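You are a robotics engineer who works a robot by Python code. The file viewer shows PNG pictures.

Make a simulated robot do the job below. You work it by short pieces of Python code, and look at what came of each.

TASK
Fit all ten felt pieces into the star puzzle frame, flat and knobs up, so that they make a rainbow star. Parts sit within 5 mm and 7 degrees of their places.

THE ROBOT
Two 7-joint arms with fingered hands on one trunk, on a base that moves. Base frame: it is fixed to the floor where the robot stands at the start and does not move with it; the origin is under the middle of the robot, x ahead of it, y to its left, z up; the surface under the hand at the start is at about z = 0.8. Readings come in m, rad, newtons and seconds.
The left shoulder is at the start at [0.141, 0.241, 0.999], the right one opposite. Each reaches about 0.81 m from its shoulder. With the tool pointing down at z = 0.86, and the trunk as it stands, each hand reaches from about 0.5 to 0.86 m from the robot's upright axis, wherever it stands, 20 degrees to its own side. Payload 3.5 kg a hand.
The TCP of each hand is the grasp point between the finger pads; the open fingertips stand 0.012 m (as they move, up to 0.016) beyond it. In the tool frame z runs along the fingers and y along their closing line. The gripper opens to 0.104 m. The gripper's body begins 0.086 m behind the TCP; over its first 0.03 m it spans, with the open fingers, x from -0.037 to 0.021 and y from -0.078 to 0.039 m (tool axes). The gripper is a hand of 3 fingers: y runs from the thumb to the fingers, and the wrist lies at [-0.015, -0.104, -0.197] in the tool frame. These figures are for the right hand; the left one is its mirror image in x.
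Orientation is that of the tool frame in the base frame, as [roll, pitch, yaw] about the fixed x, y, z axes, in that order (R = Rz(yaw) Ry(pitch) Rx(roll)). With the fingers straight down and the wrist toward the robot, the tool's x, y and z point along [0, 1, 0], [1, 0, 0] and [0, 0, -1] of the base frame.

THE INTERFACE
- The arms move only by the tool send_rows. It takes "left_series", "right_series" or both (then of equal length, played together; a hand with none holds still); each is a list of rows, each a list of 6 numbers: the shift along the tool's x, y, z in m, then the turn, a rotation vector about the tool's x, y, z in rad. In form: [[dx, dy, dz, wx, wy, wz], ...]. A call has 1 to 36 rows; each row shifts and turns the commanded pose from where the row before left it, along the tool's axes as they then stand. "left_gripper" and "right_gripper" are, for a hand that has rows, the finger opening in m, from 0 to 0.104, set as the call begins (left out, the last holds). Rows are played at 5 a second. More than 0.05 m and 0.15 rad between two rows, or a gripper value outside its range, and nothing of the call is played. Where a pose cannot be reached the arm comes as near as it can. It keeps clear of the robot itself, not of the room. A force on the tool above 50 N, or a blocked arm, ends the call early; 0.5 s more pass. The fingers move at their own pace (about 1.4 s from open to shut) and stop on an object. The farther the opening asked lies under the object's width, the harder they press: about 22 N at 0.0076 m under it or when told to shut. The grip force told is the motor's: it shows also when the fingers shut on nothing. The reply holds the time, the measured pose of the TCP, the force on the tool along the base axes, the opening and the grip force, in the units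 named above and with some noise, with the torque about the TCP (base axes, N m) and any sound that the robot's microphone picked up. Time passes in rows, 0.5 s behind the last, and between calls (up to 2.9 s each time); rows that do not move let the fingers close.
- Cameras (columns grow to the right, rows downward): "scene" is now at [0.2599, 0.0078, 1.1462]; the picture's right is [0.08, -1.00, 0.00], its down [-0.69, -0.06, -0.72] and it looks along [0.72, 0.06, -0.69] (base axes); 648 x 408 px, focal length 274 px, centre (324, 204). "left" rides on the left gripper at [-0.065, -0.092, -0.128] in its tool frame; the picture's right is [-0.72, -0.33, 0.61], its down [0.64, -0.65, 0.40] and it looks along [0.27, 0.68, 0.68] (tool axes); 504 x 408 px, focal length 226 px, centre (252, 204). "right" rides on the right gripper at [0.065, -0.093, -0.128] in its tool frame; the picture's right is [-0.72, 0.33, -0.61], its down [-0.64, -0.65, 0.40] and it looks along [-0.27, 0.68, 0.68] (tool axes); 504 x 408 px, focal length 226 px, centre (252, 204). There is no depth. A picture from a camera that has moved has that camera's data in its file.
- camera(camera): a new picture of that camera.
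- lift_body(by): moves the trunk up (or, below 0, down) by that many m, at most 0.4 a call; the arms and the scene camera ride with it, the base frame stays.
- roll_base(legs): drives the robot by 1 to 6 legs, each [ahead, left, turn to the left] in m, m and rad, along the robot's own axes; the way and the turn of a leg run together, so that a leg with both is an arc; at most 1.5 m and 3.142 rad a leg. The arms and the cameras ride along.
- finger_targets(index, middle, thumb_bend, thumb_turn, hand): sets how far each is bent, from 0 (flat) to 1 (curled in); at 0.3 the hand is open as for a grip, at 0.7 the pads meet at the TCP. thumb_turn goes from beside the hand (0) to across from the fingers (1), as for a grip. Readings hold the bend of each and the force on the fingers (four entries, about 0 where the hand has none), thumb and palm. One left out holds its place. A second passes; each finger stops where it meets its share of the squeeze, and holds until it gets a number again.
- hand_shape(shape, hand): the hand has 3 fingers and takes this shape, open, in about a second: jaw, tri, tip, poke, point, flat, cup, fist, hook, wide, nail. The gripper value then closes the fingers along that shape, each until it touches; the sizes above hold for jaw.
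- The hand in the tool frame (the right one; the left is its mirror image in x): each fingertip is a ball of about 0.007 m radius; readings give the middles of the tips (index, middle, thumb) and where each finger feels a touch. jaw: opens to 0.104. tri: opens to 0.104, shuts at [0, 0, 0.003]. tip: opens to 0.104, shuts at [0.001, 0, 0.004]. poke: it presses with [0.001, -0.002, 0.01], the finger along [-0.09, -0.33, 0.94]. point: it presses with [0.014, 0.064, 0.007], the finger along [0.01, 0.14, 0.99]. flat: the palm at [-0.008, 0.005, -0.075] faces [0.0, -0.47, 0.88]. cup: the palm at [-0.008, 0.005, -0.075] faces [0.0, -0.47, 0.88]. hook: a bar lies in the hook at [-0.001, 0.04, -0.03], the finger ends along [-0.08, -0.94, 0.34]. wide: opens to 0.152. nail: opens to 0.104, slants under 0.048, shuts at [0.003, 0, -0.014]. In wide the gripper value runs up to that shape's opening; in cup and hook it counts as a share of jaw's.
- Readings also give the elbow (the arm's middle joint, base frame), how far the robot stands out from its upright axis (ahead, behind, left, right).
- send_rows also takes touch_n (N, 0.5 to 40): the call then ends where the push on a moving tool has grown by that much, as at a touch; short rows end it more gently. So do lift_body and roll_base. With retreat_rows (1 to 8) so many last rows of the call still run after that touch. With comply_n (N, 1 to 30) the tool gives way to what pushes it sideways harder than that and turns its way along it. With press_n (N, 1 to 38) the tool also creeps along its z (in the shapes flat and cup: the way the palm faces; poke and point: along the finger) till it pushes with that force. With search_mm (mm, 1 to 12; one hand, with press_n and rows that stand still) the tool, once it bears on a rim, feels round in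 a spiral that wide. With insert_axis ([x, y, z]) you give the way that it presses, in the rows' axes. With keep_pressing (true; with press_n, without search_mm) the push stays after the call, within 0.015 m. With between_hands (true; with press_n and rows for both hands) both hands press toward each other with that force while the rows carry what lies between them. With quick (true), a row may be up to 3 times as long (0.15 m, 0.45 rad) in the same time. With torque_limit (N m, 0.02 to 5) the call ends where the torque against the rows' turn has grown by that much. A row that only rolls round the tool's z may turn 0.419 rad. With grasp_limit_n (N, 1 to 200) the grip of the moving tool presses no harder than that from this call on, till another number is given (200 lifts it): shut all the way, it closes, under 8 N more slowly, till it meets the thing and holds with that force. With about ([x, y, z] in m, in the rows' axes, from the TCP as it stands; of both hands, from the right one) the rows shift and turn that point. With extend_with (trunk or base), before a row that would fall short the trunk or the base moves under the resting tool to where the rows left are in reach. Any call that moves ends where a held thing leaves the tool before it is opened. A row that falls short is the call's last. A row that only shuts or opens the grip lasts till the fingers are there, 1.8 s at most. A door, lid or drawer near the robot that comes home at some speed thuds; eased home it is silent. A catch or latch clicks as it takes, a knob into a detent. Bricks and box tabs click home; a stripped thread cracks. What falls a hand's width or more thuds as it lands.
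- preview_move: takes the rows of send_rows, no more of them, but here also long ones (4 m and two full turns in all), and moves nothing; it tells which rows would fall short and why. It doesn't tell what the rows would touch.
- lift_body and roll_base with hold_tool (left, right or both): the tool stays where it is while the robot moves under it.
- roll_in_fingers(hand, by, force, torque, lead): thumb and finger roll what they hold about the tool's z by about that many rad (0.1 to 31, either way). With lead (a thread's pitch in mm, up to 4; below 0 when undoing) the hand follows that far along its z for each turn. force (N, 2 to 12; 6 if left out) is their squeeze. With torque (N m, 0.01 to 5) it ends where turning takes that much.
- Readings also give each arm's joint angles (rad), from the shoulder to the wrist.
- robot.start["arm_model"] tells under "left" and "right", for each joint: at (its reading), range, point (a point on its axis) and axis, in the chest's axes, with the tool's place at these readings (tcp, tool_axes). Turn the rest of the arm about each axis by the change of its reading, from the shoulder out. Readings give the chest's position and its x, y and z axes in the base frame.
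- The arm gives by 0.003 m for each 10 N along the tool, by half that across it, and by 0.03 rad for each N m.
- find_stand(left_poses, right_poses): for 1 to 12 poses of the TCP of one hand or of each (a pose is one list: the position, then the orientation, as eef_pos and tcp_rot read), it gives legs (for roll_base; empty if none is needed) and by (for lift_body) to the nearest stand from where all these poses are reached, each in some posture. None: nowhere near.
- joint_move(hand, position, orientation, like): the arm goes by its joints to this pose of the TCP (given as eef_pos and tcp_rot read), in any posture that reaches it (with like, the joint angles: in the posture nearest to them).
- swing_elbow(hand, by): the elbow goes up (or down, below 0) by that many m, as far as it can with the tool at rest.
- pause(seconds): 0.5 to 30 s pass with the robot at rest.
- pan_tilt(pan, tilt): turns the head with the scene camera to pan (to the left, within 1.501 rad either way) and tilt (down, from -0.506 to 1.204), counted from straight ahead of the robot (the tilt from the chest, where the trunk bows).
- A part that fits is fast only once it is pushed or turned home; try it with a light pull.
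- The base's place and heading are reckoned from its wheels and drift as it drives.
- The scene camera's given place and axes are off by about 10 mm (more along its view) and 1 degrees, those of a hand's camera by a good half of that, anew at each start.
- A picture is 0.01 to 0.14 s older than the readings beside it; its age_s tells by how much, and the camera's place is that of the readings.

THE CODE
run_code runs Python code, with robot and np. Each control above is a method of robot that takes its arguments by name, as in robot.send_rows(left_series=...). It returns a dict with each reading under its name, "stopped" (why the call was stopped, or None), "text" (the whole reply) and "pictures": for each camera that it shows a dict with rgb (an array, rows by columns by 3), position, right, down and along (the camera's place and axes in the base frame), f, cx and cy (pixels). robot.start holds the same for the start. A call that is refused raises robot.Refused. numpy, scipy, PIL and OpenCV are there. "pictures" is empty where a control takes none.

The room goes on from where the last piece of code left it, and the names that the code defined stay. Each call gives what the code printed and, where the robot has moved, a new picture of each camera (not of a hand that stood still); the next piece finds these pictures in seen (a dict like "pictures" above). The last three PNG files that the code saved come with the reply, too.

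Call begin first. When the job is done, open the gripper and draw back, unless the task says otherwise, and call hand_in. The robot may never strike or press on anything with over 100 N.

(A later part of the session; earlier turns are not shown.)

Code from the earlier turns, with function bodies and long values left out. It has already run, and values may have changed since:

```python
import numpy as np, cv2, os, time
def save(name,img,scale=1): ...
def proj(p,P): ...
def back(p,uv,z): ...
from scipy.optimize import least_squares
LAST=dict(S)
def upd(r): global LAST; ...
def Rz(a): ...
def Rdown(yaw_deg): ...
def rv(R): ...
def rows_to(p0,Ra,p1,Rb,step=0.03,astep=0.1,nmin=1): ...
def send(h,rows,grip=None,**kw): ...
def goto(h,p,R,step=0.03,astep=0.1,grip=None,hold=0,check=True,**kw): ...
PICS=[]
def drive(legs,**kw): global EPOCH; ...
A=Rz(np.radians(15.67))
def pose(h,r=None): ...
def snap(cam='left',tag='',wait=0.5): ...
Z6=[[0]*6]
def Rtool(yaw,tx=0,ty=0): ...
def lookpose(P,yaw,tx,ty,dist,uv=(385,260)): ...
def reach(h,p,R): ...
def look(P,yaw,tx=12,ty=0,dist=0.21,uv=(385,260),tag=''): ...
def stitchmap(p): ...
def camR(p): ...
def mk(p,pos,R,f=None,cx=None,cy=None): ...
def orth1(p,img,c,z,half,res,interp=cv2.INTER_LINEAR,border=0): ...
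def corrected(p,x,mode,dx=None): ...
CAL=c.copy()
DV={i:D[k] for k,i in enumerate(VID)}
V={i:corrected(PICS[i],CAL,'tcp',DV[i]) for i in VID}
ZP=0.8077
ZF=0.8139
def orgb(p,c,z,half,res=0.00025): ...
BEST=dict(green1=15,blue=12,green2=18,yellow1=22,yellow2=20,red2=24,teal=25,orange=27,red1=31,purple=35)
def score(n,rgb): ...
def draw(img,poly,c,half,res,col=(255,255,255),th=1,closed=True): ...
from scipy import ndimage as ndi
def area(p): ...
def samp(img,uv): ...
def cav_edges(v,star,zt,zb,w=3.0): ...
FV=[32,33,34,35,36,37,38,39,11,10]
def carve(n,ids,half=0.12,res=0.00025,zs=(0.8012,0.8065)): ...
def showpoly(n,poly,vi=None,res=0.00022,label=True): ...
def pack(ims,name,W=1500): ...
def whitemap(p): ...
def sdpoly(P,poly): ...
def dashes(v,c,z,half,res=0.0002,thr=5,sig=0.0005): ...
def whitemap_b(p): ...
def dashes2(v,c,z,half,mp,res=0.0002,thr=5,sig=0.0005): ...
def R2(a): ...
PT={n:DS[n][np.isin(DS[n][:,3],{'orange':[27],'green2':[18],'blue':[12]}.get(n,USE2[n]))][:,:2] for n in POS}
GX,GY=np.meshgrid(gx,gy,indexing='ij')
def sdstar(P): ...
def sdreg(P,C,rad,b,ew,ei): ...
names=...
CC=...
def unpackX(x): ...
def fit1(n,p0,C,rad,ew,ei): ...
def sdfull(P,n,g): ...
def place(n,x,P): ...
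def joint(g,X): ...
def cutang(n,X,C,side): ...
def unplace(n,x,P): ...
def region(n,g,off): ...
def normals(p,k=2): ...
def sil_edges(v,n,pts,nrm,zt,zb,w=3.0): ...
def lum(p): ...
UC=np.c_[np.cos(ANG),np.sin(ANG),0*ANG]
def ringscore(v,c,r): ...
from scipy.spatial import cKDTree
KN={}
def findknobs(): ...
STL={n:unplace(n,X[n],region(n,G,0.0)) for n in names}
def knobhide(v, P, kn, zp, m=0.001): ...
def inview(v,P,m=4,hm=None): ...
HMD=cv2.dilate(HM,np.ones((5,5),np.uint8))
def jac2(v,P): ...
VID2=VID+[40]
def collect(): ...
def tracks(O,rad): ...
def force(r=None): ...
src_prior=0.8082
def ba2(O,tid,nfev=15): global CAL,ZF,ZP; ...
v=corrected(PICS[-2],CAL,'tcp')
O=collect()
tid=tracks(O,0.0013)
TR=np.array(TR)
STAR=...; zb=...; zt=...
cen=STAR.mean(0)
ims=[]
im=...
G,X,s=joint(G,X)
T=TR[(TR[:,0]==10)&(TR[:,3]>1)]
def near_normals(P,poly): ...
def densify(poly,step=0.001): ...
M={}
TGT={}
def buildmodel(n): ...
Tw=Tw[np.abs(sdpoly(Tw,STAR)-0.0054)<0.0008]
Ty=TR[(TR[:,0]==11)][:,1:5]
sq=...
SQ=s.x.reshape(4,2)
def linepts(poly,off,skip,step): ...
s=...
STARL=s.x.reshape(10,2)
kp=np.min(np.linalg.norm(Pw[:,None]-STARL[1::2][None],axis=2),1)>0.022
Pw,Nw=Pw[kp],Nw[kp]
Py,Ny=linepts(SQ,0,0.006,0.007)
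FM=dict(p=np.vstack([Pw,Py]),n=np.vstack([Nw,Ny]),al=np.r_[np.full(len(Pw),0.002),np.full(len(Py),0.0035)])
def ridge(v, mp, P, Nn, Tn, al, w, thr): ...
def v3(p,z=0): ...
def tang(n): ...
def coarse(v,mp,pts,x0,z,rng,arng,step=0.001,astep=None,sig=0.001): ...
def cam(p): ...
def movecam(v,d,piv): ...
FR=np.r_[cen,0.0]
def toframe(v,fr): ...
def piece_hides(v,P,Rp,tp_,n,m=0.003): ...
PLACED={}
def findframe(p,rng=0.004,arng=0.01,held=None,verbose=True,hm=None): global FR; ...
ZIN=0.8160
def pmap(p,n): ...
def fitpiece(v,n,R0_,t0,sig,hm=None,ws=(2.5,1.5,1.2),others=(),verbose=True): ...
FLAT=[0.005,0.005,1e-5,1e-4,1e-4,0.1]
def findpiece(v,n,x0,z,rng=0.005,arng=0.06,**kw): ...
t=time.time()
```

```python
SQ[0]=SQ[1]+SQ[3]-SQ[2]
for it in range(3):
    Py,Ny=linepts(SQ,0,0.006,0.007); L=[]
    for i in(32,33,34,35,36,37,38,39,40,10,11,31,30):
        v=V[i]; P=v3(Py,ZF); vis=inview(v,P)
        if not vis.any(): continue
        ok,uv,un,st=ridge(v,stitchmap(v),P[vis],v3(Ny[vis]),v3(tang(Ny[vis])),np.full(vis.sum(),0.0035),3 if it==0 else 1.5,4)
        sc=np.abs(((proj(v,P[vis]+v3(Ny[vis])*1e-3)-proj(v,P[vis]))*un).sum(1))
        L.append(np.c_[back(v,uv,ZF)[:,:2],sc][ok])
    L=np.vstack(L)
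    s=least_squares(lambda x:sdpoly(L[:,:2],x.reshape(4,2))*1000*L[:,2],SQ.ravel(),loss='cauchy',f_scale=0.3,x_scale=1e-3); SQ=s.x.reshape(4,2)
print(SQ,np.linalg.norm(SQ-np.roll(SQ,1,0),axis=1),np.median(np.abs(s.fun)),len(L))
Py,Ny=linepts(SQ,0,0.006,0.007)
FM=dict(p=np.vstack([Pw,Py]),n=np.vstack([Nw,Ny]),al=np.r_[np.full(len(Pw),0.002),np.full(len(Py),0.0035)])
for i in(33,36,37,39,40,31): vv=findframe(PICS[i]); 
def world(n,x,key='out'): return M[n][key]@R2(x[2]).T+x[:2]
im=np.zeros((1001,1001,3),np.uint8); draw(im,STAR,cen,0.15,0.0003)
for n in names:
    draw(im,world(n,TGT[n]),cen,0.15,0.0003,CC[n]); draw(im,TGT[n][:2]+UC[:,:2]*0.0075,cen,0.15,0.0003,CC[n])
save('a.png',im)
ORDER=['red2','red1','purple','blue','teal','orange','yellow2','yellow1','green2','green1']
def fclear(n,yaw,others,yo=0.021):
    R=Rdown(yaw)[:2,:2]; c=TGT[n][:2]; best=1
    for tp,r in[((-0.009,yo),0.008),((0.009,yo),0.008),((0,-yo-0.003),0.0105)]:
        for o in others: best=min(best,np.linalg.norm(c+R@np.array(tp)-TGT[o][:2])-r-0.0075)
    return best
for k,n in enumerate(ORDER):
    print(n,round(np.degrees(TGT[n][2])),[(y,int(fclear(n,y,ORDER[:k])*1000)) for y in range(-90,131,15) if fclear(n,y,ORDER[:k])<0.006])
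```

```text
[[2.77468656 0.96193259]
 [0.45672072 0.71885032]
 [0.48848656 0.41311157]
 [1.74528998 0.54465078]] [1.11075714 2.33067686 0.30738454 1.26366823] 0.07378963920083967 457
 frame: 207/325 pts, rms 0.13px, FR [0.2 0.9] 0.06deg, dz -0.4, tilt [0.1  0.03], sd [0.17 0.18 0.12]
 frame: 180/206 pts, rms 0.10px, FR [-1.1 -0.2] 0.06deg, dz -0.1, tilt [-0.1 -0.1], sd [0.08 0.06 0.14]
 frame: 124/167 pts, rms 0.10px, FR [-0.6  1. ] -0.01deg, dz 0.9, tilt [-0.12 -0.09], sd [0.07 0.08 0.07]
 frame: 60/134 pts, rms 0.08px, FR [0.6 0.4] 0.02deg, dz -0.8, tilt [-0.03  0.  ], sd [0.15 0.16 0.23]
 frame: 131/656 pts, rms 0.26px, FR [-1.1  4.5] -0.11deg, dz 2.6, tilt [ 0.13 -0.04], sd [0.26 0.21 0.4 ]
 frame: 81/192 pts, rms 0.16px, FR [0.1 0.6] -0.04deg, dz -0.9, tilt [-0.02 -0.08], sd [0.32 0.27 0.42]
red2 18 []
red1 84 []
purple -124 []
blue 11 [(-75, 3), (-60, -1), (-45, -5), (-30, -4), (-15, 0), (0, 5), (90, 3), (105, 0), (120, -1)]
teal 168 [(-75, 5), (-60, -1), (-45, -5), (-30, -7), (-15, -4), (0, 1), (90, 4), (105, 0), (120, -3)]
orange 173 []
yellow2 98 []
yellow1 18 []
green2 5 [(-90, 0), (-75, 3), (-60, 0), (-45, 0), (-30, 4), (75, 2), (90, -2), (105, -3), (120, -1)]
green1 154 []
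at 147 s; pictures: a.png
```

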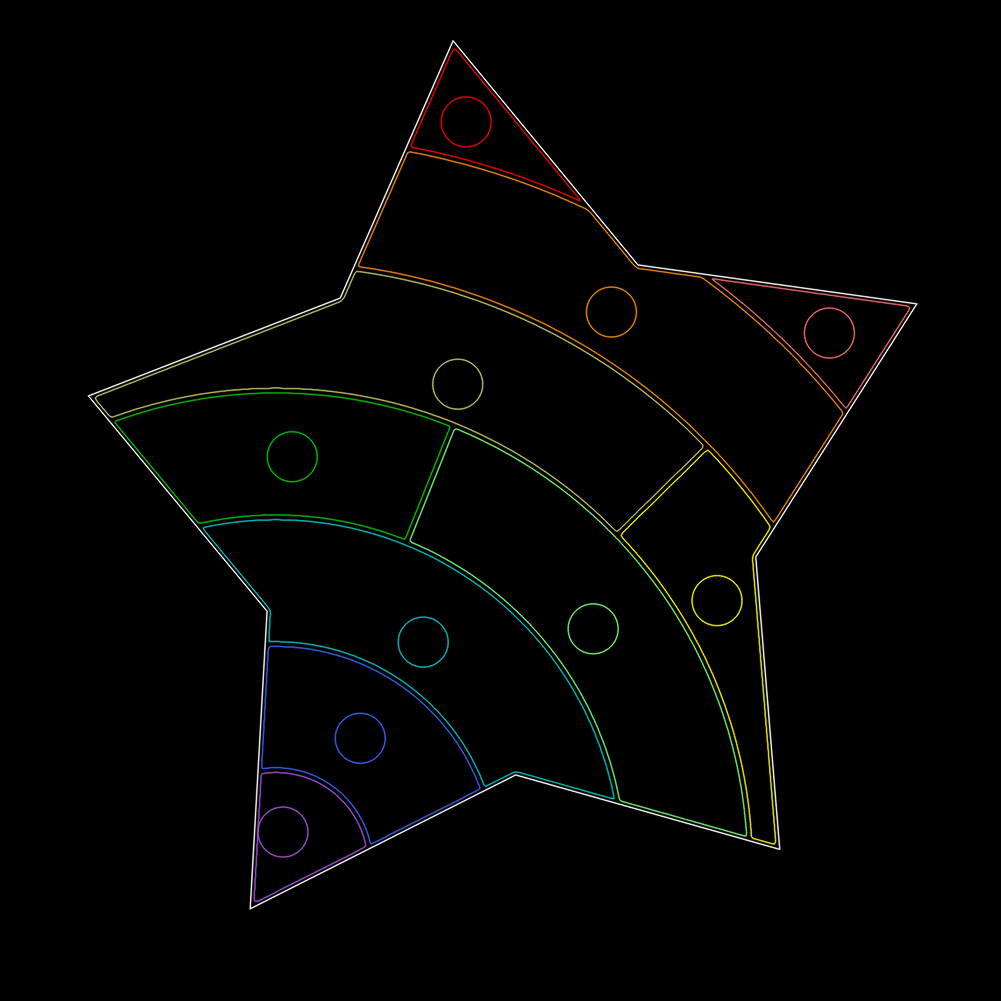

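```python
def square(x): return x[:2]+np.array([[1,1],[-1,1],[-1,-1],[1,-1]])*x[3]/2@R2(x[2]).T
xs_=np.array([0.618,0.5885,np.radians(6.0),0.2925])
for it in range(3):
    SQ=square(xs_); Py,Ny=linepts(SQ,0,0.006,0.007); L=[]
    for i in(32,33,34,35,36,37,38,39,40,10,11,31,30):
        v=V[i]; P=v3(Py,ZF); vis=inview(v,P)
        if not vis.any(): continue
        ok,uv,un,st=ridge(v,stitchmap(v),P[vis],v3(Ny[vis]),v3(tang(Ny[vis])),np.full(vis.sum(),0.0035),3 if it==0 else 1.5,4)
        sc=np.abs(((proj(v,P[vis]+v3(Ny[vis])*1e-3)-proj(v,P[vis]))*un).sum(1))
        L.append(np.c_[back(v,uv,ZF)[:,:2],sc][ok])
    L=np.vstack(L)
    s=least_squares(lambda x:sdpoly(L[:,:2],square(x))*1000*L[:,2],xs_,loss='cauchy',f_scale=0.3,x_scale=1e-3); xs_=s.x
SQ=square(xs_); print(xs_,np.median(np.abs(s.fun)),len(L))
mid=(SQ+np.roll(SQ,-1,0))/2; e=np.linalg.norm(L[:,None,:2]-mid[None],axis=2).argmin(1); r_=sdpoly(L[:,:2],SQ)*1000
print([(int((e==k).sum()),np.median(r_[e==k]).round(2)) for k in range(4)])
Py,Ny=linepts(SQ,0,0.006,0.007)
FM=dict(p=np.vstack([Pw,Py]),n=np.vstack([Nw,Ny]),al=np.r_[np.full(len(Pw),0.002),np.full(len(Py),0.0035)])
FR=np.r_[cen,0.]
for i in(33,36,37,39,40,31): vv=findframe(PICS[i]); 
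im=orgb(V[40],cen,ZF,0.19,0.0004); draw(im,SQ,cen,0.19,0.0004,(255,0,0)); draw(im,STARL,cen,0.19,0.0004,(255,0,0)); save('a.png',im)
for n,y in[('red2',15),('red2',30),('red2',45)]:
    print(y,reach('left',np.r_[KN[n],0.823],Rdown(y))[0],reach('left',np.r_[TGT[n][:2],0.83],Rdown(y+18))[0])
```

```text
[0.61767703 0.58824819 0.10411877 0.29321828] 0.06411340241657018 824
[(159, np.float64(0.07)), (202, np.float64(-0.02)), (173, np.float64(0.01)), (290, np.float64(-0.01))]
 frame: 263/275 pts, rms 0.12px, FR [0.2 0.8] 0.07deg, dz -0.4, tilt [0.07 0.04], sd [0.14 0.15 0.12]
 frame: 211/211 pts, rms 0.10px, FR [-1.1 -0.2] 0.06deg, dz -0.1, tilt [-0.11 -0.1 ], sd [0.07 0.06 0.12]
 frame: 164/164 pts, rms 0.09px, FR [-0.6  1. ] -0.01deg, dz 0.9, tilt [-0.13 -0.1 ], sd [0.07 0.07 0.06]
 frame: 86/91 pts, rms 0.09px, FR [0.7 0.4] 0.01deg, dz -0.6, tilt [-0.06 -0.02], sd [0.13 0.15 0.15]
 frame: 138/177 pts, rms 0.11px, FR [-0.8  0.1] -0.13deg, dz 0.4, tilt [-0.03 -0.04], sd [0.25 0.21 0.29]
 frame: 77/103 pts, rms 0.14px, FR [0.3 0.4] 0.02deg, dz -1.3, tilt [ 0.01 -0.04], sd [0.21 0.26 0.33]
15 True True
30 True True
45 True True
at 147 s; pictures: scene, a.png
```

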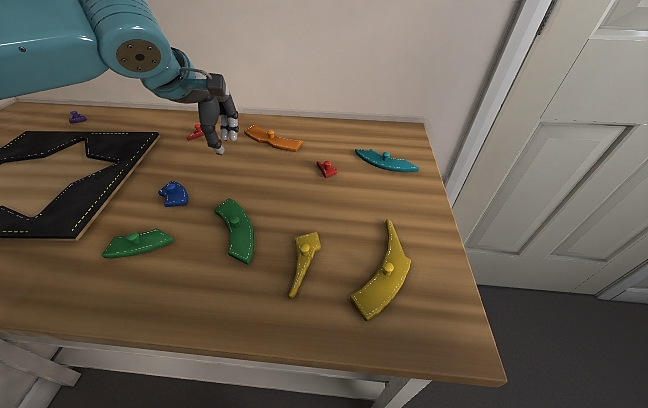

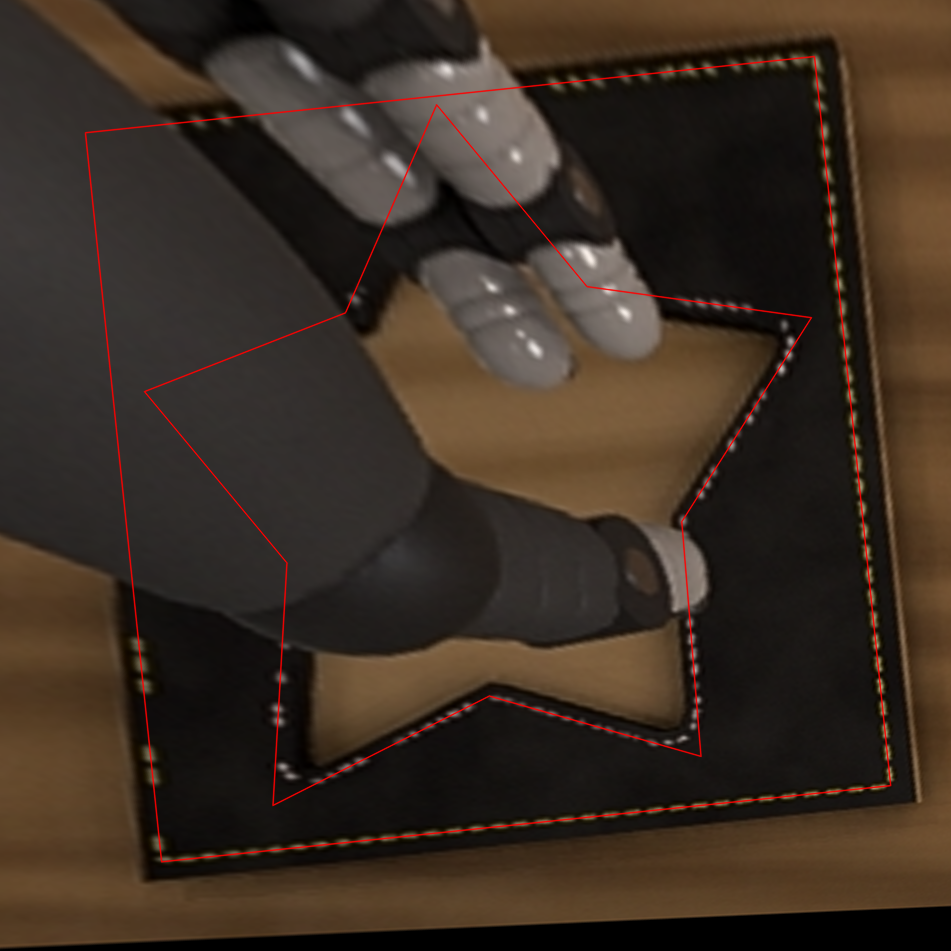

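```python
# wall lines taken from the white stitch line, which is not biased by shadow
def offsetpoly(poly,off):
    T=np.roll(poly,-1,0)-poly; T/=np.linalg.norm(T,axis=1)[:,None]; Nn=np.c_[T[:,1],-T[:,0]]; o=[]
    for k in range(len(poly)):
        Nm=np.array([Nn[k-1],Nn[k]]); o.append(np.linalg.solve(Nm,Nm@poly[k]+off))
    return np.array(o)
STAR_E=STAR.copy(); STAR=offsetpoly(STARL,-0.00535)
SDG=sdpoly(np.c_[GX.ravel(),GY.ravel()],STAR).reshape(GX.shape)
old=dict(TGT); G,X,s=joint(G,X); print(s.cost,np.median(np.abs(s.fun)),(G*1000).round(2))
for n in names: buildmodel(n)
print({n:((TGT[n]-old[n])*[1000,1000,57.3]).round(2).tolist() for n in names})
CUR={n:np.r_[KN[n],0.0] for n in names}   # where each loose piece lies (table axes)
def overlay(v,items,c,z,half=0.06,res=0.0002):
    im=orgb(v,c,z,half,res)
    for P,col in items:
        if P.shape[1]==3: P=back(v,proj(v,P),z)[:,:2]
        draw(im,P,c,half,res,col)
    return im
def ring(c,z,r=0.0075): return v3(np.array(c[:2])+UC[:,:2]*r,z)
def zoom(p,box=(170,150,400,380),s=4,items=(),v=None):
    x0,y0,x1,y1=box; im=cv2.resize(p['rgb'][y0:y1,x0:x1],None,fx=s,fy=s,interpolation=cv2.INTER_CUBIC)
    for P,col in items:
        uv=(proj(v,P)-[x0,y0]+0.5)*s-0.5; cv2.polylines(im,[(uv*16).round().astype(np.int32)],True,col,1,cv2.LINE_AA,4)
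    return im
def settle(pp,R,tol=0.0007,n=3):
    for k in range(n):
        p1,R1=pose('left')
        if np.linalg.norm(p1-pp)<tol and np.linalg.norm(rv(R1.T@R))<0.005: break
        goto('left',pp,R,step=0.005,hold=1,check=False)
KOFF=np.array([0,0.0005,0])   # where the knob's axis sits in the tool frame
def approach(n,R,rng=0.006,arng=0.06,zg=0.0132,z0=None):
    z0=z0 or ZP
    c=np.r_[CUR[n][:2],z0+zg]-R@KOFF
    goto('left',np.r_[c[:2],max(0.87,c[2]+0.04)],R,grip=0.03,hold=1,check=False)
    goto('left',c+[0,0,0.028],R,step=0.012,hold=2,check=False)
    p=snap(tag=n+' over'); v=cam(p); f=findpiece(v,n,CUR[n],z0,rng,arng); CUR[n]=f['x']
    return p,v,f
n='red2'; R=Rdown(30)
p,v,f=approach(n,R)
a=zoom(p,items=[(v3(world(n,CUR[n],'st'),ZP),(0,255,0)),(ring(CUR[n],ZP+0.0142),(0,255,255))],v=v,s=3)
c=np.r_[CUR[n][:2],ZP+0.0132]-R@KOFF
settle(c+[0,0,0.028],R)
goto('left',c,R,step=0.004,touch_n=3,hold=1)
p=snap(tag=n+' around'); v=cam(p); print(p['tp'],c,force(),LAST['left_finger forces'])
f=findpiece(v,n,CUR[n],ZP,0.003,0.03)
save('a.png',np.hstack([a,zoom(p,items=[(v3(world(n,f['x'],'st'),ZP),(0,255,0)),(ring(f['x'],ZP+0.0142),(0,255,255))],v=v,s=3)]))
```

```text
6.79026443126703 0.11619668492723195 [ 5.0195e+02  6.6039e+02  2.8350e+01  6.6150e+01  1.0415e+02  1.4213e+02
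  1.8022e+02  2.1807e+02  4.9400e+00  4.3900e+00 -3.8102e+02 -4.8000e-01
 -7.9643e+02 -9.7000e-01]
{'green1': [-0.01, -0.33, -0.04], 'blue': [0.02, -0.29, -0.03], 'green2': [-0.03, -0.26, -0.02], 'yellow1': [-0.11, -0.23, -0.01], 'yellow2': [-0.1, -0.28, -0.05], 'red2': [-0.21, -0.13, 0.02], 'teal': [0.03, -0.29, -0.01], 'orange': [-0.17, -0.21, -0.02], 'red1': [-0.17, -0.21, -0.07], 'purple': [0.01, -0.29, -0.06]}
 red2: 8/8 pts, rms 0.03px, at [703.2  42.1 808.2] yaw 0.1 tilt [0. 0.] sd [0.11 0.17 0.01] [0.01 0.01 0.51]
[0.70210898 0.03919377 0.8209    ] [0.70275123 0.04187581 0.8214    ] [-1.06261585 -1.02510856 -0.2       ] [0.0, 0.0, 0.0, 0.1, 0.0, 0.0]
 red2: 4/4 pts, rms 0.01px, at [703.1  40.8 808.2] yaw 0.2 tilt [0. 0.] sd [0.34 0.28 0.01] [0.01 0.01 1.66]
at 155 s; pictures: scene, left, a.png
```

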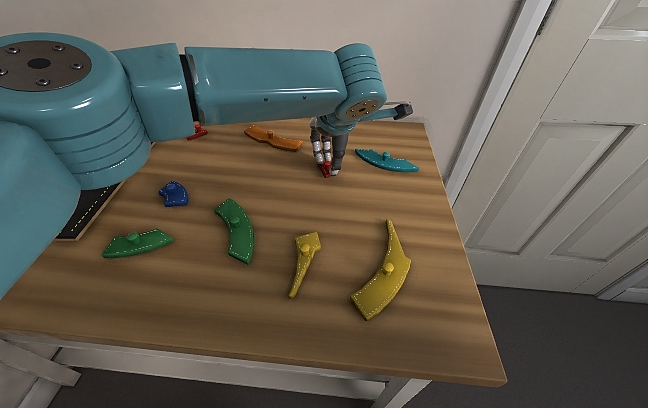

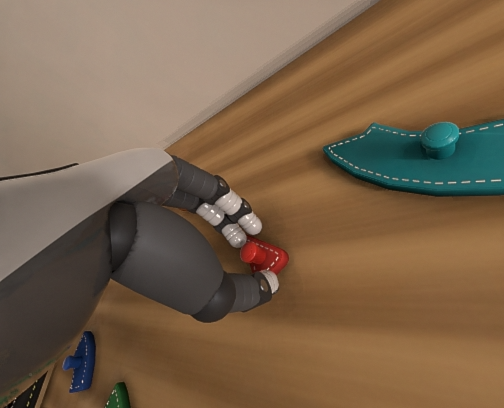

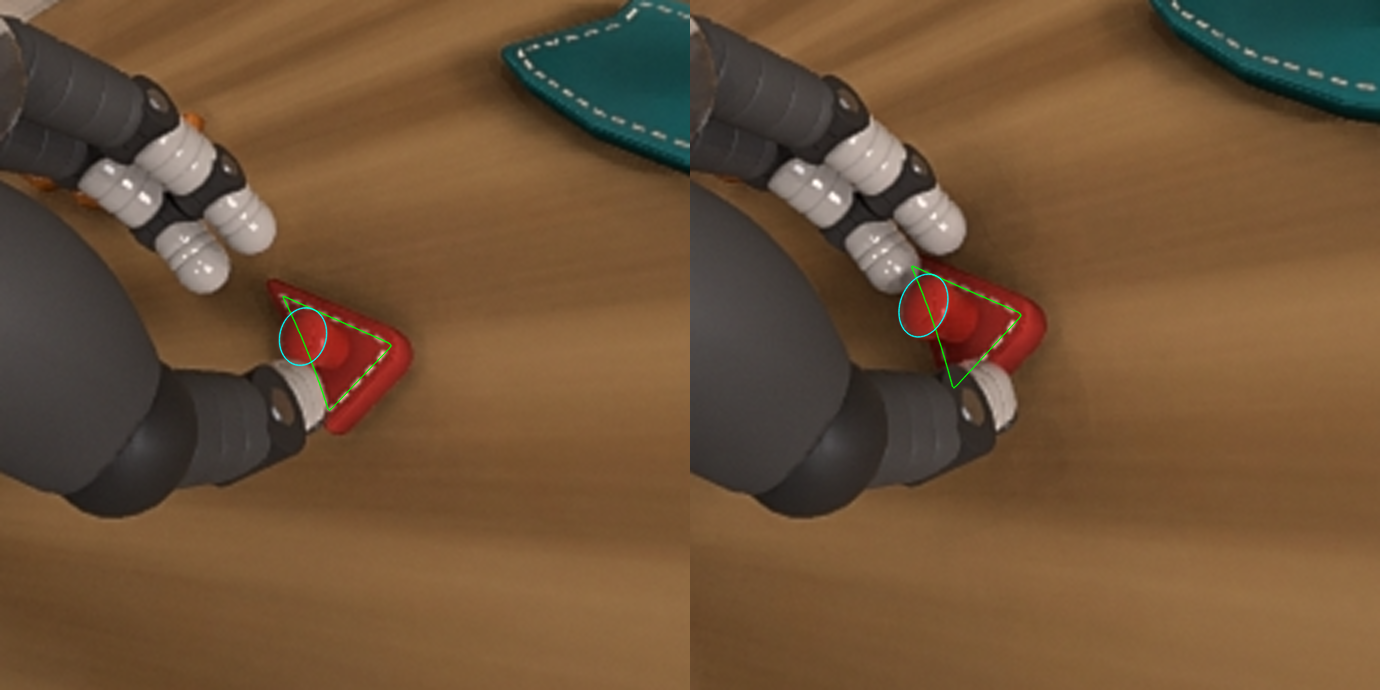

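```python
def nudge(d,w=(0,0,0),R=None,n=1,hold=1,**kw):
    """shift d and turn w (rotation vector) given in table axes"""
    R=pose('left')[1] if R is None else R
    rows=rows_to(np.zeros(3),R,np.array(d,float),cv2.Rodrigues(np.array(w,float))[0]@R,0.03,0.1,n)
    return send('left',rows+Z6*hold,**kw)
nudge([0.0003,0.0013,0.0002])
print(pose('left')[0])
r=send('left',Z6*6,grip=0.0,grasp_limit_n=10)
p=snap(tag='red2 grip'); v=cam(p)
for k in('left_width','left_grasp_force','left_fingertips','left_finger forces','left_touch','left_contact_force'): print(k,LAST.get(k))
print(p['tp'])
save('a.png',zoom(p,box=(190,190,330,330),s=7))
```

```text
[0.70226978 0.04121222 0.8221    ]
left_width 0.0051
left_grasp_force 9.8
left_fingertips [[-0.0088, 0.0055, 0.0044], [0.009, 0.0062, 0.0045], [0.0, -0.0129, 0.0028]]
left_finger forces [3.7, 5.3, 0.0, 0.1, 9.3, 0.2]
left_touch [[-0.0049, 0.0032, 0.0043], [0.0056, 0.003, 0.0038], [-0.0005, -0.0081, 0.0039]]
left_contact_force [0.0, -0.5, 0.1]
[0.70233905 0.04133552 0.8222    ]
at 159 s; pictures: scene, left, a.png
```

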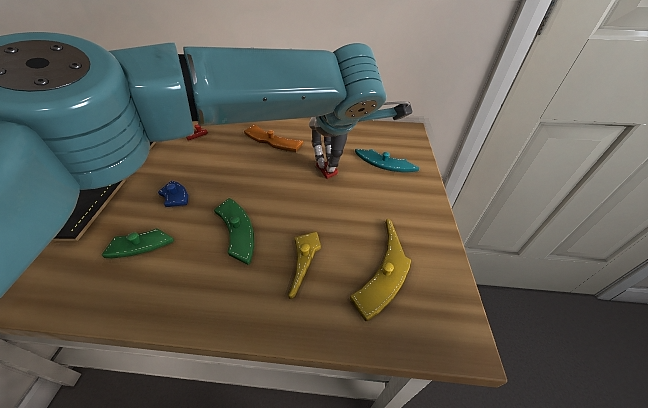

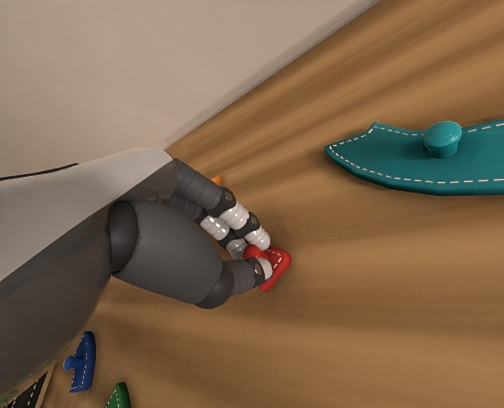

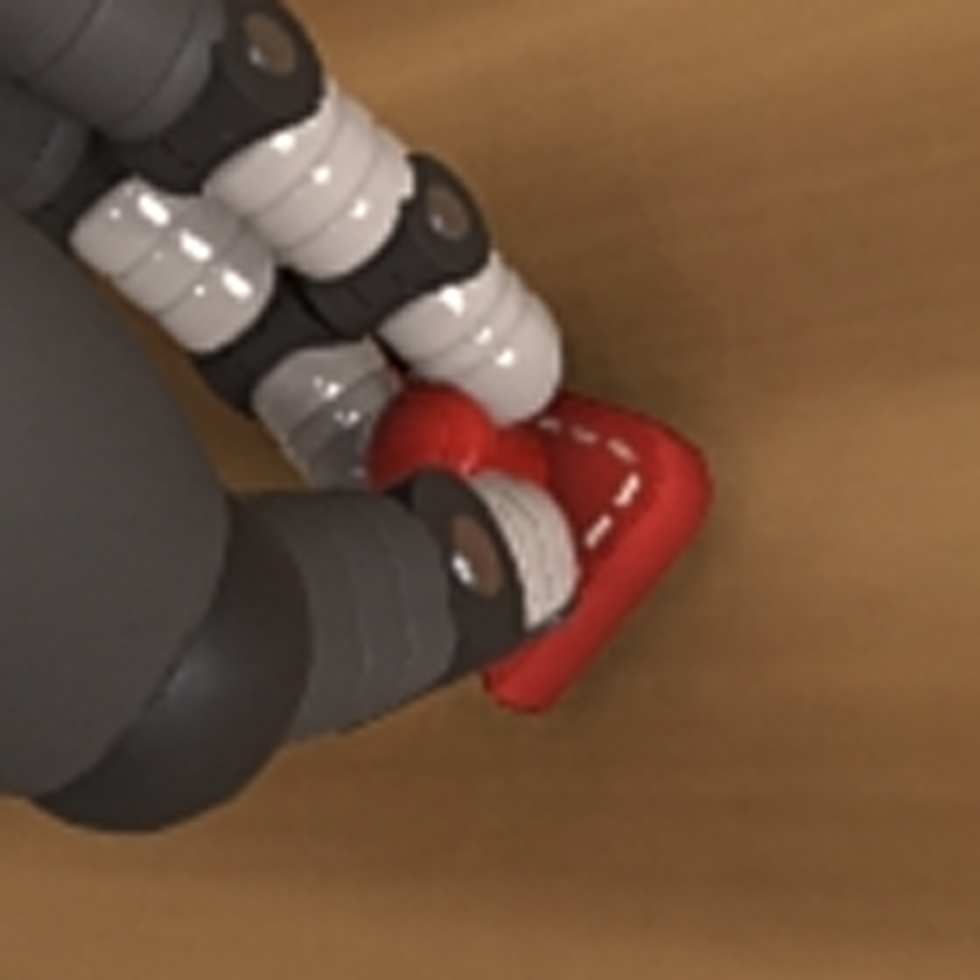

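```python
HMC=np.zeros((408,504),np.uint8)
cv2.fillPoly(HMC,[np.array([(0,172),(140,143),(175,145),(225,175),(250,203),(263,221),(272,238),(269,250),(268,257),(274,266),(274,279),(262,291),(234,299),(224,309),(205,312),(112,287),(62,368),(0,402)])],1)
KOFF=np.array([0.0002,-0.001,0])
def inhand(v,f): return v['tR'].T@f['R'],v['tR'].T@(f['t']-v['tp'])
def touchc():
    t=LAST.get('left_touch')
    try:
        t=np.array(t,float); Aa=2*(t[1:,:2]-t[0,:2]); b=(t[1:,:2]**2).sum(1)-(t[0,:2]**2).sum(); c=np.linalg.solve(Aa,b)
        return np.r_[c,np.linalg.norm(t[0,:2]-c),t[:,2]].round(4)
    except Exception as e: return t
def hp(H): return f"in hand {(H[2]*1000).round(1)} yaw {np.degrees(np.arctan2(H[1][1,0],H[1][0,0])):.1f} tilt {np.degrees(H[1][:2,2]).round(1)}"
f=fitpiece(v,n,Rz(CUR[n][2]),np.r_[(v['tp']+v['tR']@KOFF)[:2],ZP],[0.0007,0.0007,0.0005,0.003,0.003,0.03],hm=HMC)
HELD=(n,*inhand(v,f)); print(hp(HELD),touchc())
nudge([0,0,0.05],n=7)
p=snap(tag='red2 up'); v=cam(p)
def trackheld(v,sig=(0.0004,0.0004,0.0004,0.01,0.01,0.02),**kw):
    global HELD
    f=fitpiece(v,HELD[0],v['tR']@HELD[1],v['tp']+v['tR']@HELD[2],sig,hm=HMC,**kw)
    return f,(HELD[0],*inhand(v,f))
f,H=trackheld(v); print(hp(H),touchc(),LAST['left_width'])
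def toolfor(x,z,H=None):
    H=H or HELD; R=Rz(x[2])@H[1].T
    return np.r_[x[:2],z]-R@H[2],R
def fr2T(pp,R):
    return np.r_[FR[:2]+R2(FR[2])@(pp[:2]-cen),pp[2]],Rz(FR[2])@R
FR=np.r_[cen,0.]
inw=(cen-TGT[n][:2]); inw/=np.linalg.norm(inw)
pp,R=fr2T(*toolfor(TGT[n]+np.r_[inw*0.012,0],0.86))
goto('left',pp,R)
pp[2]-=0.022; goto('left',pp,R,step=0.01,hold=1)
L=[]
for d in[(0,0,0),(1,0,0),(1,0,0),(-1,0,0),(-1,0,0),(0,1,0),(0,1,0),(0,-1,0),(0,-1,0),(0,0,-1),(0,0,-1),(0,0,2),(3,0,0),(-3,0,0)]:
    nudge(np.array(d)*0.001); p=snap(tag='test'); v=findframe(p,held=HELD,hm=HMC,verbose=not L)
    L.append(np.r_[v['tp']*1000,p['tp']*1000,np.degrees(rv(v['tR']@R.T))])
    print(d,(L[-1]-L[max(0,len(L)-2)]).round(2))
f,H=trackheld(v); print(hp(H))
```

```text
red2: 4/4 pts, rms 0.16px, at [701.8  41.5 808.4] yaw 1.6 tilt [0. 0.] sd [0.32 0.34 0.45] [0.17 0.17 1.37]
in hand [ 0.4 -0.3 13.8] yaw 118.5 tilt [-0.1 -0.2] [ 0.0003 -0.0013  0.0068  0.0043  0.0038  0.0039]
 red2: 4/4 pts, rms 0.15px, at [702.3  40.3 856.3] yaw 2.0 tilt [-0.  0.] sd [0.23 0.26 0.34] [0.56 0.57 0.96]
in hand [ 0.4 -0.3 13.8] yaw 118.0 tilt [-0.  -0.2] [ 0.0007 -0.0015  0.0072  0.0039  0.0039  0.0026] 0.0051
goto residual [-0.0005  0.001   0.0036] 0.005 ['time_s: 164.8', "left joints allow a turn about the tool's z of: [1.571, -1.222]"]
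 frame: 137/153 pts, rms 0.08px, FR [0.9 1.4] 0.02deg, dz -0.5, tilt [-0.06 -0.01], sd [0.07 0.04 0.1 ]
(0, 0, 0) [0. 0. 0. 0. 0. 0. 0. 0. 0.]
(1, 0, 0) [ 1.07 -0.88  0.01  0.19 -2.54 -0.1  -0.   -0.02 -0.  ]
(1, 0, 0) [ 0.37  0.78  0.12  0.16  1.29 -0.4   0.   -0.02 -0.01]
(-1, 0, 0) [-0.98 -0.03  0.   -0.05  0.19 -0.8  -0.02  0.02 -0.01]
(-1, 0, 0) [-0.97 -0.09 -0.02 -1.94 -0.13  0.5   0.02 -0.01 -0.  ]
(0, 1, 0) [ 0.83  1.08 -0.    1.47  2.18  0.8   0.01 -0.02 -0.  ]
(0, 1, 0) [-0.06  1.02 -0.05 -0.99 -0.17 -0.6  -0.03  0.02  0.01]
(0, -1, 0) [ 0.05 -0.99 -0.08 -0.04 -0.22 -0.9   0.03 -0.02  0.  ]
(0, -1, 0) [-0.39 -0.29 -0.19 -0.43 -0.33 -0.2  -0.01  0.02  0.  ]
(0, 0, -1) [-0.03 -0.01 -1.02  0.5  -0.69  0.7  -0.02  0.01 -0.  ]
(0, 0, -1) [-0.87 -1.02 -1.1  -1.52 -1.98 -2.4   0.01  0.02  0.02]
(0, 0, 2) [ 0.87  1.12  2.08  2.06  1.93  2.2   0.01 -0.03 -0.01]
(3, 0, 0) [ 3.06 -0.72 -0.05  2.17 -2.19 -0.5  -0.04  0.03  0.  ]
(-3, 0, 0) [-2.93 -0.25  0.03 -0.73 -0.72  0.5   0.02 -0.02  0.01]
 red2: 3/3 pts, rms 0.10px, at [656.6 505.1 836.9] yaw 17.3 tilt [0.1 0. ] sd [0.22 0.29 0.35] [0.56 0.57 0.97]
in hand [ 0.5 -0.6 13.9] yaw 119.2 tilt [-0.1 -0.2]
at 181 s; pictures: scene, left
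```

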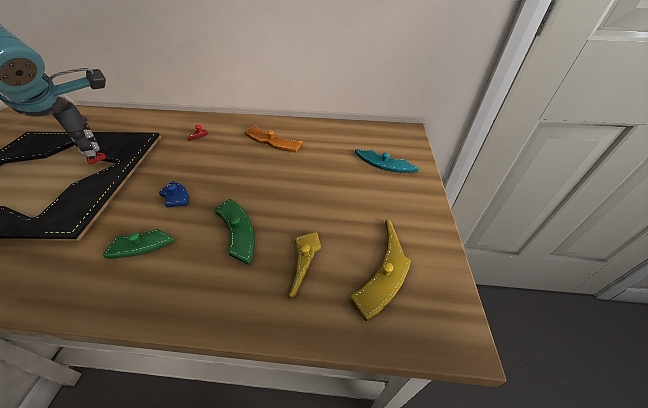

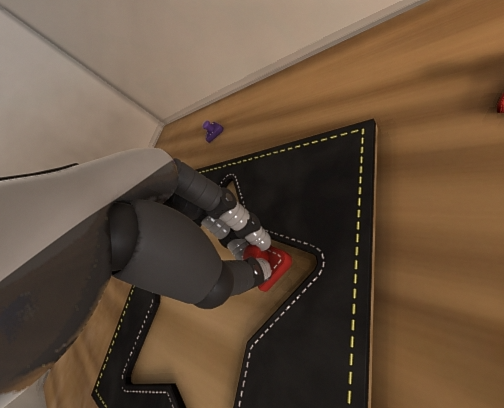

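```python
OBS=None
def observe(tag='',rng=0.004,arng=0.01,sig=(0.0004,0.0004,0.0004,0.01,0.01,0.02),update=False,verbose=True):
    global OBS,HELD
    p=snap(tag=HELD[0]+' '+tag); v=findframe(p,rng,arng,held=HELD,hm=HMC,verbose=verbose)
    f,H=trackheld(v,sig,verbose=False)
    if update: HELD=H
    R=v['tR']@H[1]; t=v['tp']+v['tR']@H[2]; x=np.r_[t[:2],np.arctan2(R[1,0],R[0,0])]
    e=x-TGT[H[0]]; e[2]=(e[2]+np.pi)%(2*np.pi)-np.pi
    print(f"{tag}: off {(e[:2]*1000).round(2)} mm {np.degrees(e[2]):.2f} deg, z {t[2]*1000:.1f}, tilt {np.degrees(R[:2,2]).round(1)}, pts {f['n']}, {hp(H)}, F {force().round(1)}")
    OBS=dict(v=v,p=p,H=H,R=R,t=t,x=x,e=e); return OBS
def servo(x,z,level=True,H=None,n=1,step=0.004,**kw):
    v=OBS['v']; H=H or OBS['H']
    if level: pp,R=toolfor(x,z,H)
    else:
        Rp=v['tR']@H[1]; R=Rz(x[2]-np.arctan2(Rp[1,0],Rp[0,0]))@v['tR']; pp=np.r_[x[:2],z]-R@H[2]
    return send('left',rows_to(v['tp'],v['tR'],pp,R,step,0.05,n)+Z6,**kw)
def down(dist,touch=1.5,step=0.0007):
    R=pose('left')[1]; d=R.T@np.array([0,0,-step])
    r=upd(robot.send_rows(left_series=[np.r_[d,0,0,0].tolist()]*int(np.ceil(dist/step)),touch_n=touch))
    print(' down:',(r['stopped'] or 'no touch')[:40]); return r
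def show(name='a.png',half=0.06,res=0.00015,z=None):
    v=OBS['v']; n=OBS['H'][0]; z=z or OBS['t'][2]
    it=[(v3(M[n]['st'])@OBS['R'].T+OBS['t'],(0,255,0)),(v3(STAR,ZF),(255,255,255)),(v3(world(n,TGT[n],'st'),z),(0,200,255))]
    save(name,overlay(v,it,OBS['t'][:2],z,half,res))
o=observe('hover')
xt=TGT[n]+np.r_[inw*0.005,0]
servo(xt,0.826,H=HELD); o=observe('low')
down(0.014); o=observe('touch'); show(half=0.05)
```

```text
frame: 137/153 pts, rms 0.09px, FR [ 1.6 -1.7] 0.02deg, dz 0.4, tilt [-0.05 -0.03], sd [0.07 0.04 0.1 ]
hover: off [-4.56 10.74] mm -0.27 deg, z 836.9, tilt [0. 0.], pts 4, in hand [ 0.6 -0.5 13.8] yaw 118.7 tilt [-0.1 -0.2], F [-0.  -1.4 -0.8]
 frame: 126/142 pts, rms 0.09px, FR [0.7 0.1] 0.03deg, dz -0.8, tilt [-0.06 -0.02], sd [0.08 0.05 0.1 ]
low: off [-2.24  4.57] mm -0.22 deg, z 827.0, tilt [0.  0.1], pts 4, in hand [ 0.6 -0.5 13.8] yaw 118.7 tilt [-0.  -0.2], F [-0.1 -0.8 -0.3]
 down: stopped in row 18 (left hand): the force
 frame: 123/141 pts, rms 0.08px, FR [-0.8  0.2] 0.04deg, dz 0.0, tilt [-0.1   0.01], sd [0.07 0.05 0.09]
touch: off [-3.43  4.63] mm -0.56 deg, z 815.7, tilt [0. 0.], pts 3, in hand [ 0.7 -0.6 13.8] yaw 119.0 tilt [-0.1 -0.2], F [ 0.4 -0.1  0.5]
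at 188 s; pictures: scene, left, a.png
```

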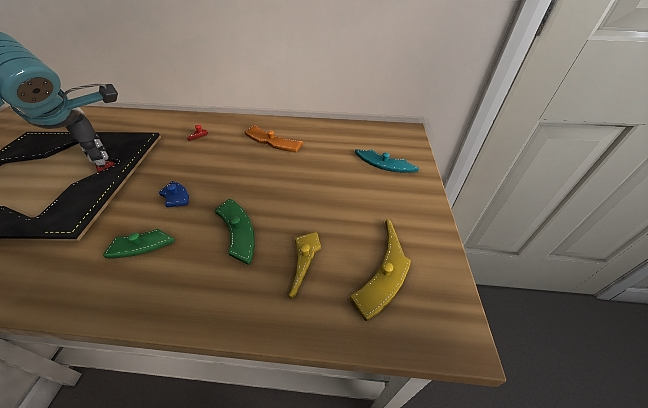

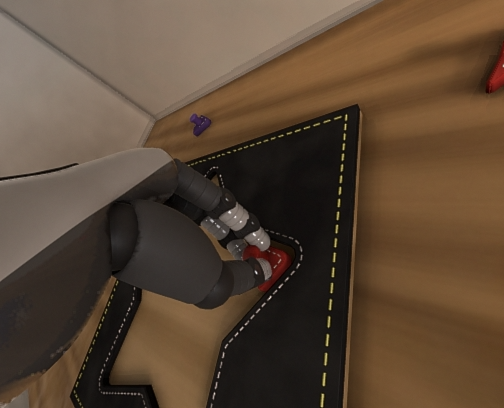

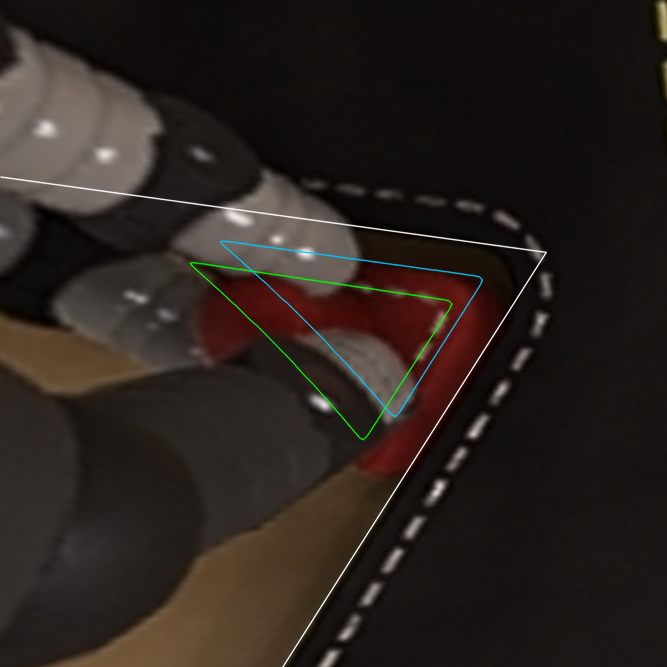

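```python
xt=TGT[n]-np.r_[inw*0.0004,0]
servo(xt,0.8164,level=False,step=0.001,touch_n=2); o=observe('slid')
if np.linalg.norm(o['x'][:2]-xt[:2])>0.0006:
    servo(xt,0.8162,level=False,step=0.001,touch_n=2); o=observe('slid2')
show(half=0.05)
```

```text
STOPPED: stopped in row 7 (left hand): the force on the tool changed by as much as was asked; the commanded pose now lies on the row's line, as far along as the tool got
 frame: 114/137 pts, rms 0.08px, FR [ 0.3 -0.4] -0.06deg, dz 0.1, tilt [-0.07 -0.06], sd [0.08 0.06 0.1 ]
slid: off [ 0.12 -0.  ] mm -0.13 deg, z 816.5, tilt [ 0.  -0.1], pts 3, in hand [ 0.5 -0.7 13.9] yaw 119.1 tilt [-0.1 -0.3], F [-0.1  0.2 -0.2]
at 190 s; pictures: scene, left, a.png
```

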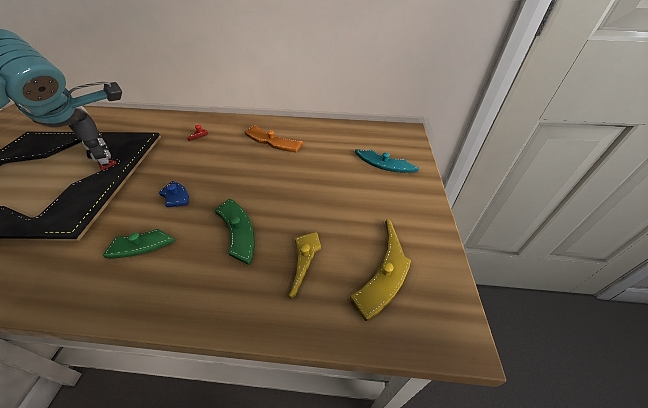

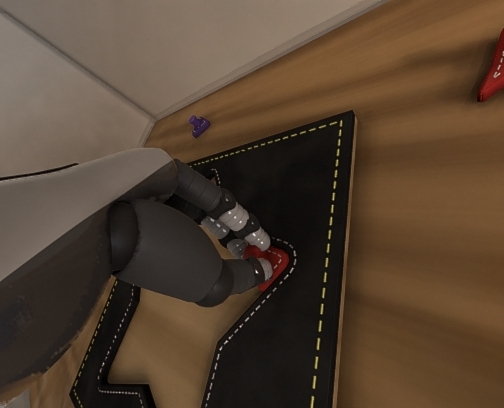

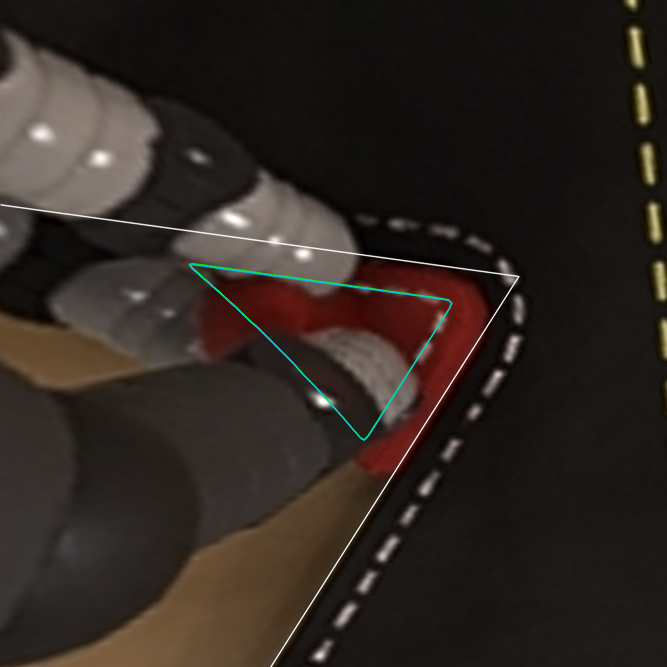

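```python
def release(w=0.026,up=0.035):
    global HELD
    n=HELD[0]
    r=send('left',Z6*5,grip=w); print(' opened',r['left_width'],force().round(1),r['left_finger forces'])
    nudge([0,0,up],n=int(up/0.005),hold=0); PLACED[n]=OBS['x'].copy(); HELD=None
def inspect(ns,tag='check',z=None,name='a.png',half=0.06,res=0.00015,p=None,free=False):
    p=p or snap(tag=tag); v=findframe(p,0.006,0.02); it=[(v3(STAR,ZF),(255,255,255))]
    for n in ns:
        oth=[x for k,x in PLACED.items() if k!=n]
        f=findpiece(v,n,PLACED[n],ZIN,0.003,0.06,others=oth,verbose=False)
        if f is None: continue
        g=fitpiece(v,n,f['R'],f['t'],[0.005,0.005,0.005,0.1,0.1,0.1],others=oth,verbose=False)
        e=f['x']-TGT[n]; e[2]=(e[2]+np.pi)%(2*np.pi)-np.pi
        print(f"{n}: off {(e[:2]*1000).round(2)} mm {np.degrees(e[2]):.2f} deg, pts {f['n']} sd {(f['sd'][:2]*1000).round(2)} | free fit z {g['t'][2]*1000:.1f}+-{g['sd'][2]*1000:.1f} tilt {np.degrees(g['R'][:2,2]).round(1)}+-{np.degrees(g['sd'][3:5]).round(1)}")
        if f['sd'][:2].max()<0.0004: PLACED[n]=f['x']
        it.append((v3(world(n,f['x'],'st'),ZIN),(0,255,0)))
    c=np.mean([TGT[n][:2] for n in ns],0)
    if name: save(name,np.hstack([overlay(v,[],c,ZIN,half,res),overlay(v,it,c,ZIN,half,res)]))
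    return v
down(0.002,step=0.0005); o=observe('set')
release()
Rn=Rtool(45,10); pp,Rn,d=lookpose(np.r_[TGT[n][:2],ZIN],45,10,0,0.19,(370,250)); print(pp)
goto('left',pp,Rn,grip=0.03,hold=1)
v=inspect(['red2'],half=0.045)
```

```text
down: stopped in row 3 (left hand): the force 
 frame: 114/137 pts, rms 0.07px, FR [-0.1  0.3] 0.02deg, dz 0.7, tilt [-0.1  -0.04], sd [0.08 0.06 0.1 ]
set: off [-0.18  0.37] mm 0.41 deg, z 816.0, tilt [ 0. -0.], pts 4, in hand [ 0.4 -0.5 13.9] yaw 118.6 tilt [-0.1 -0.2], F [0.7 0.5 0. ]
 opened 0.0239 [ 0.4 -0.7  1.1] [0.0, 0.0, 0.0, 0.0, 0.1, 0.0]
[0.64447076 0.56479313 0.86210339]
 frame: 153/153 pts, rms 0.08px, FR [-0.1  0.8] 0.04deg, dz 0.8, tilt [-0.03 -0.04], sd [0.06 0.05 0.07]
red2: off [-0.48 -0.16] mm 0.16 deg, pts 14 sd [0.08 0.08] | free fit z 815.6+-1.4 tilt [-0.2 -0.2]+-[3.8 5. ]
at 197 s; pictures: scene, left, a.png
```

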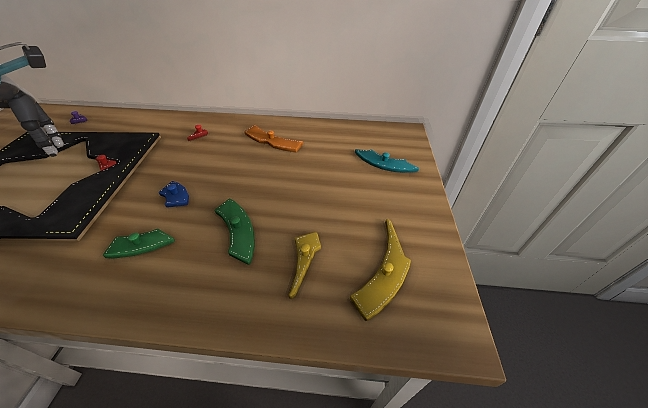

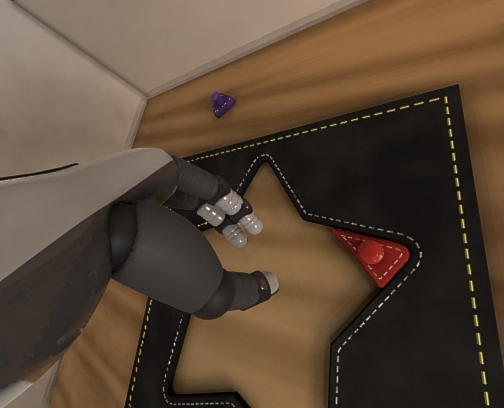

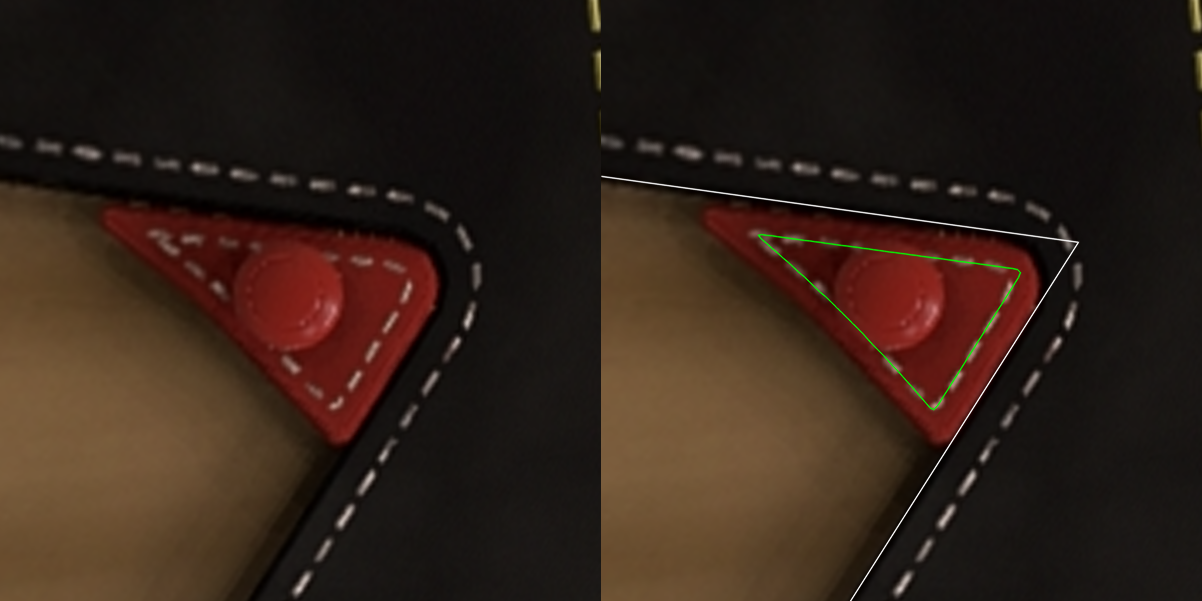

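```python
def basepos():
    b=LAST['robot x, y, heading']; return np.r_[(A@np.array([b[0],b[1],0]))[:2],b[2]+np.radians(15.67)]
def driveto(u,v_,th=0.0):
    b=basepos(); d=R2(-b[2])@(np.array([u,v_])-b[:2]); r=drive([[float(d[0]),float(d[1]),0.0]]); print(basepos().round(4)); return r
goto('left',np.array([0.58,0.33,0.93]),Rdown(30),check=False)
driveto(0.06,0.255)
p=look([0.63,0.59,0.81],45,8,dist=0.3,uv=(375,225),tag='frame')
v=findframe(p,0.025,0.04)
v=inspect(['red2'],p=p,name=None)
for y in(40,50,60,70): print(y,reach('left',np.r_[KN['purple'],0.822],Rdown(y)),reach('left',np.r_[TGT['purple'][:2],0.83],Rdown(y-124))[0])
```

```text
base [0.1247, 0.2298, -0.27] None stands [0.63, 0.24, 0.558, 0.605]
[0.058  0.2549 0.0035]
68 frame 45 [0.569 0.648 0.962] [-0.0657 -0.0923 -0.1281] [-0.13  0.16  0.19] [0.568, 0.24, 0.58, 0.605]
 frame: 234/234 pts, rms 0.10px, FR [-2.   3.6] 0.11deg, dz -1.0, tilt [-0.05  0.01], sd [0.14 0.14 0.08]
 frame: 234/234 pts, rms 0.10px, FR [-2.   3.6] 0.11deg, dz -1.0, tilt [-0.05  0.01], sd [0.14 0.14 0.08]
red2: off [-0.37 -0.17] mm -0.03 deg, pts 8 sd [0.29 0.3 ] | free fit z 815.9+-4.7 tilt [-0.3  0.4]+-[5.4 5.3]
40 (True, 'every row is in reach') True
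50 (True, 'every row is in reach') True
60 (False, 'left hand would fall short: row 7 (row 7: the arm is stretched; short by 0.01 m and 0.017 rad; the last pose is in reach with the trunk moved by -0.05 m; with extend_with the robot looks for a place from which the rows are in reach)') True
70 (False, 'left hand would fall short: row 7 (row 7: the arm is stretched; short by 0.024 m and 0.035 rad; the last pose is in reach with the trunk moved by -0.1 m; with extend_with the robot looks for a place from which the rows are in reach)') True
at 203 s; pictures: scene, right, left
```

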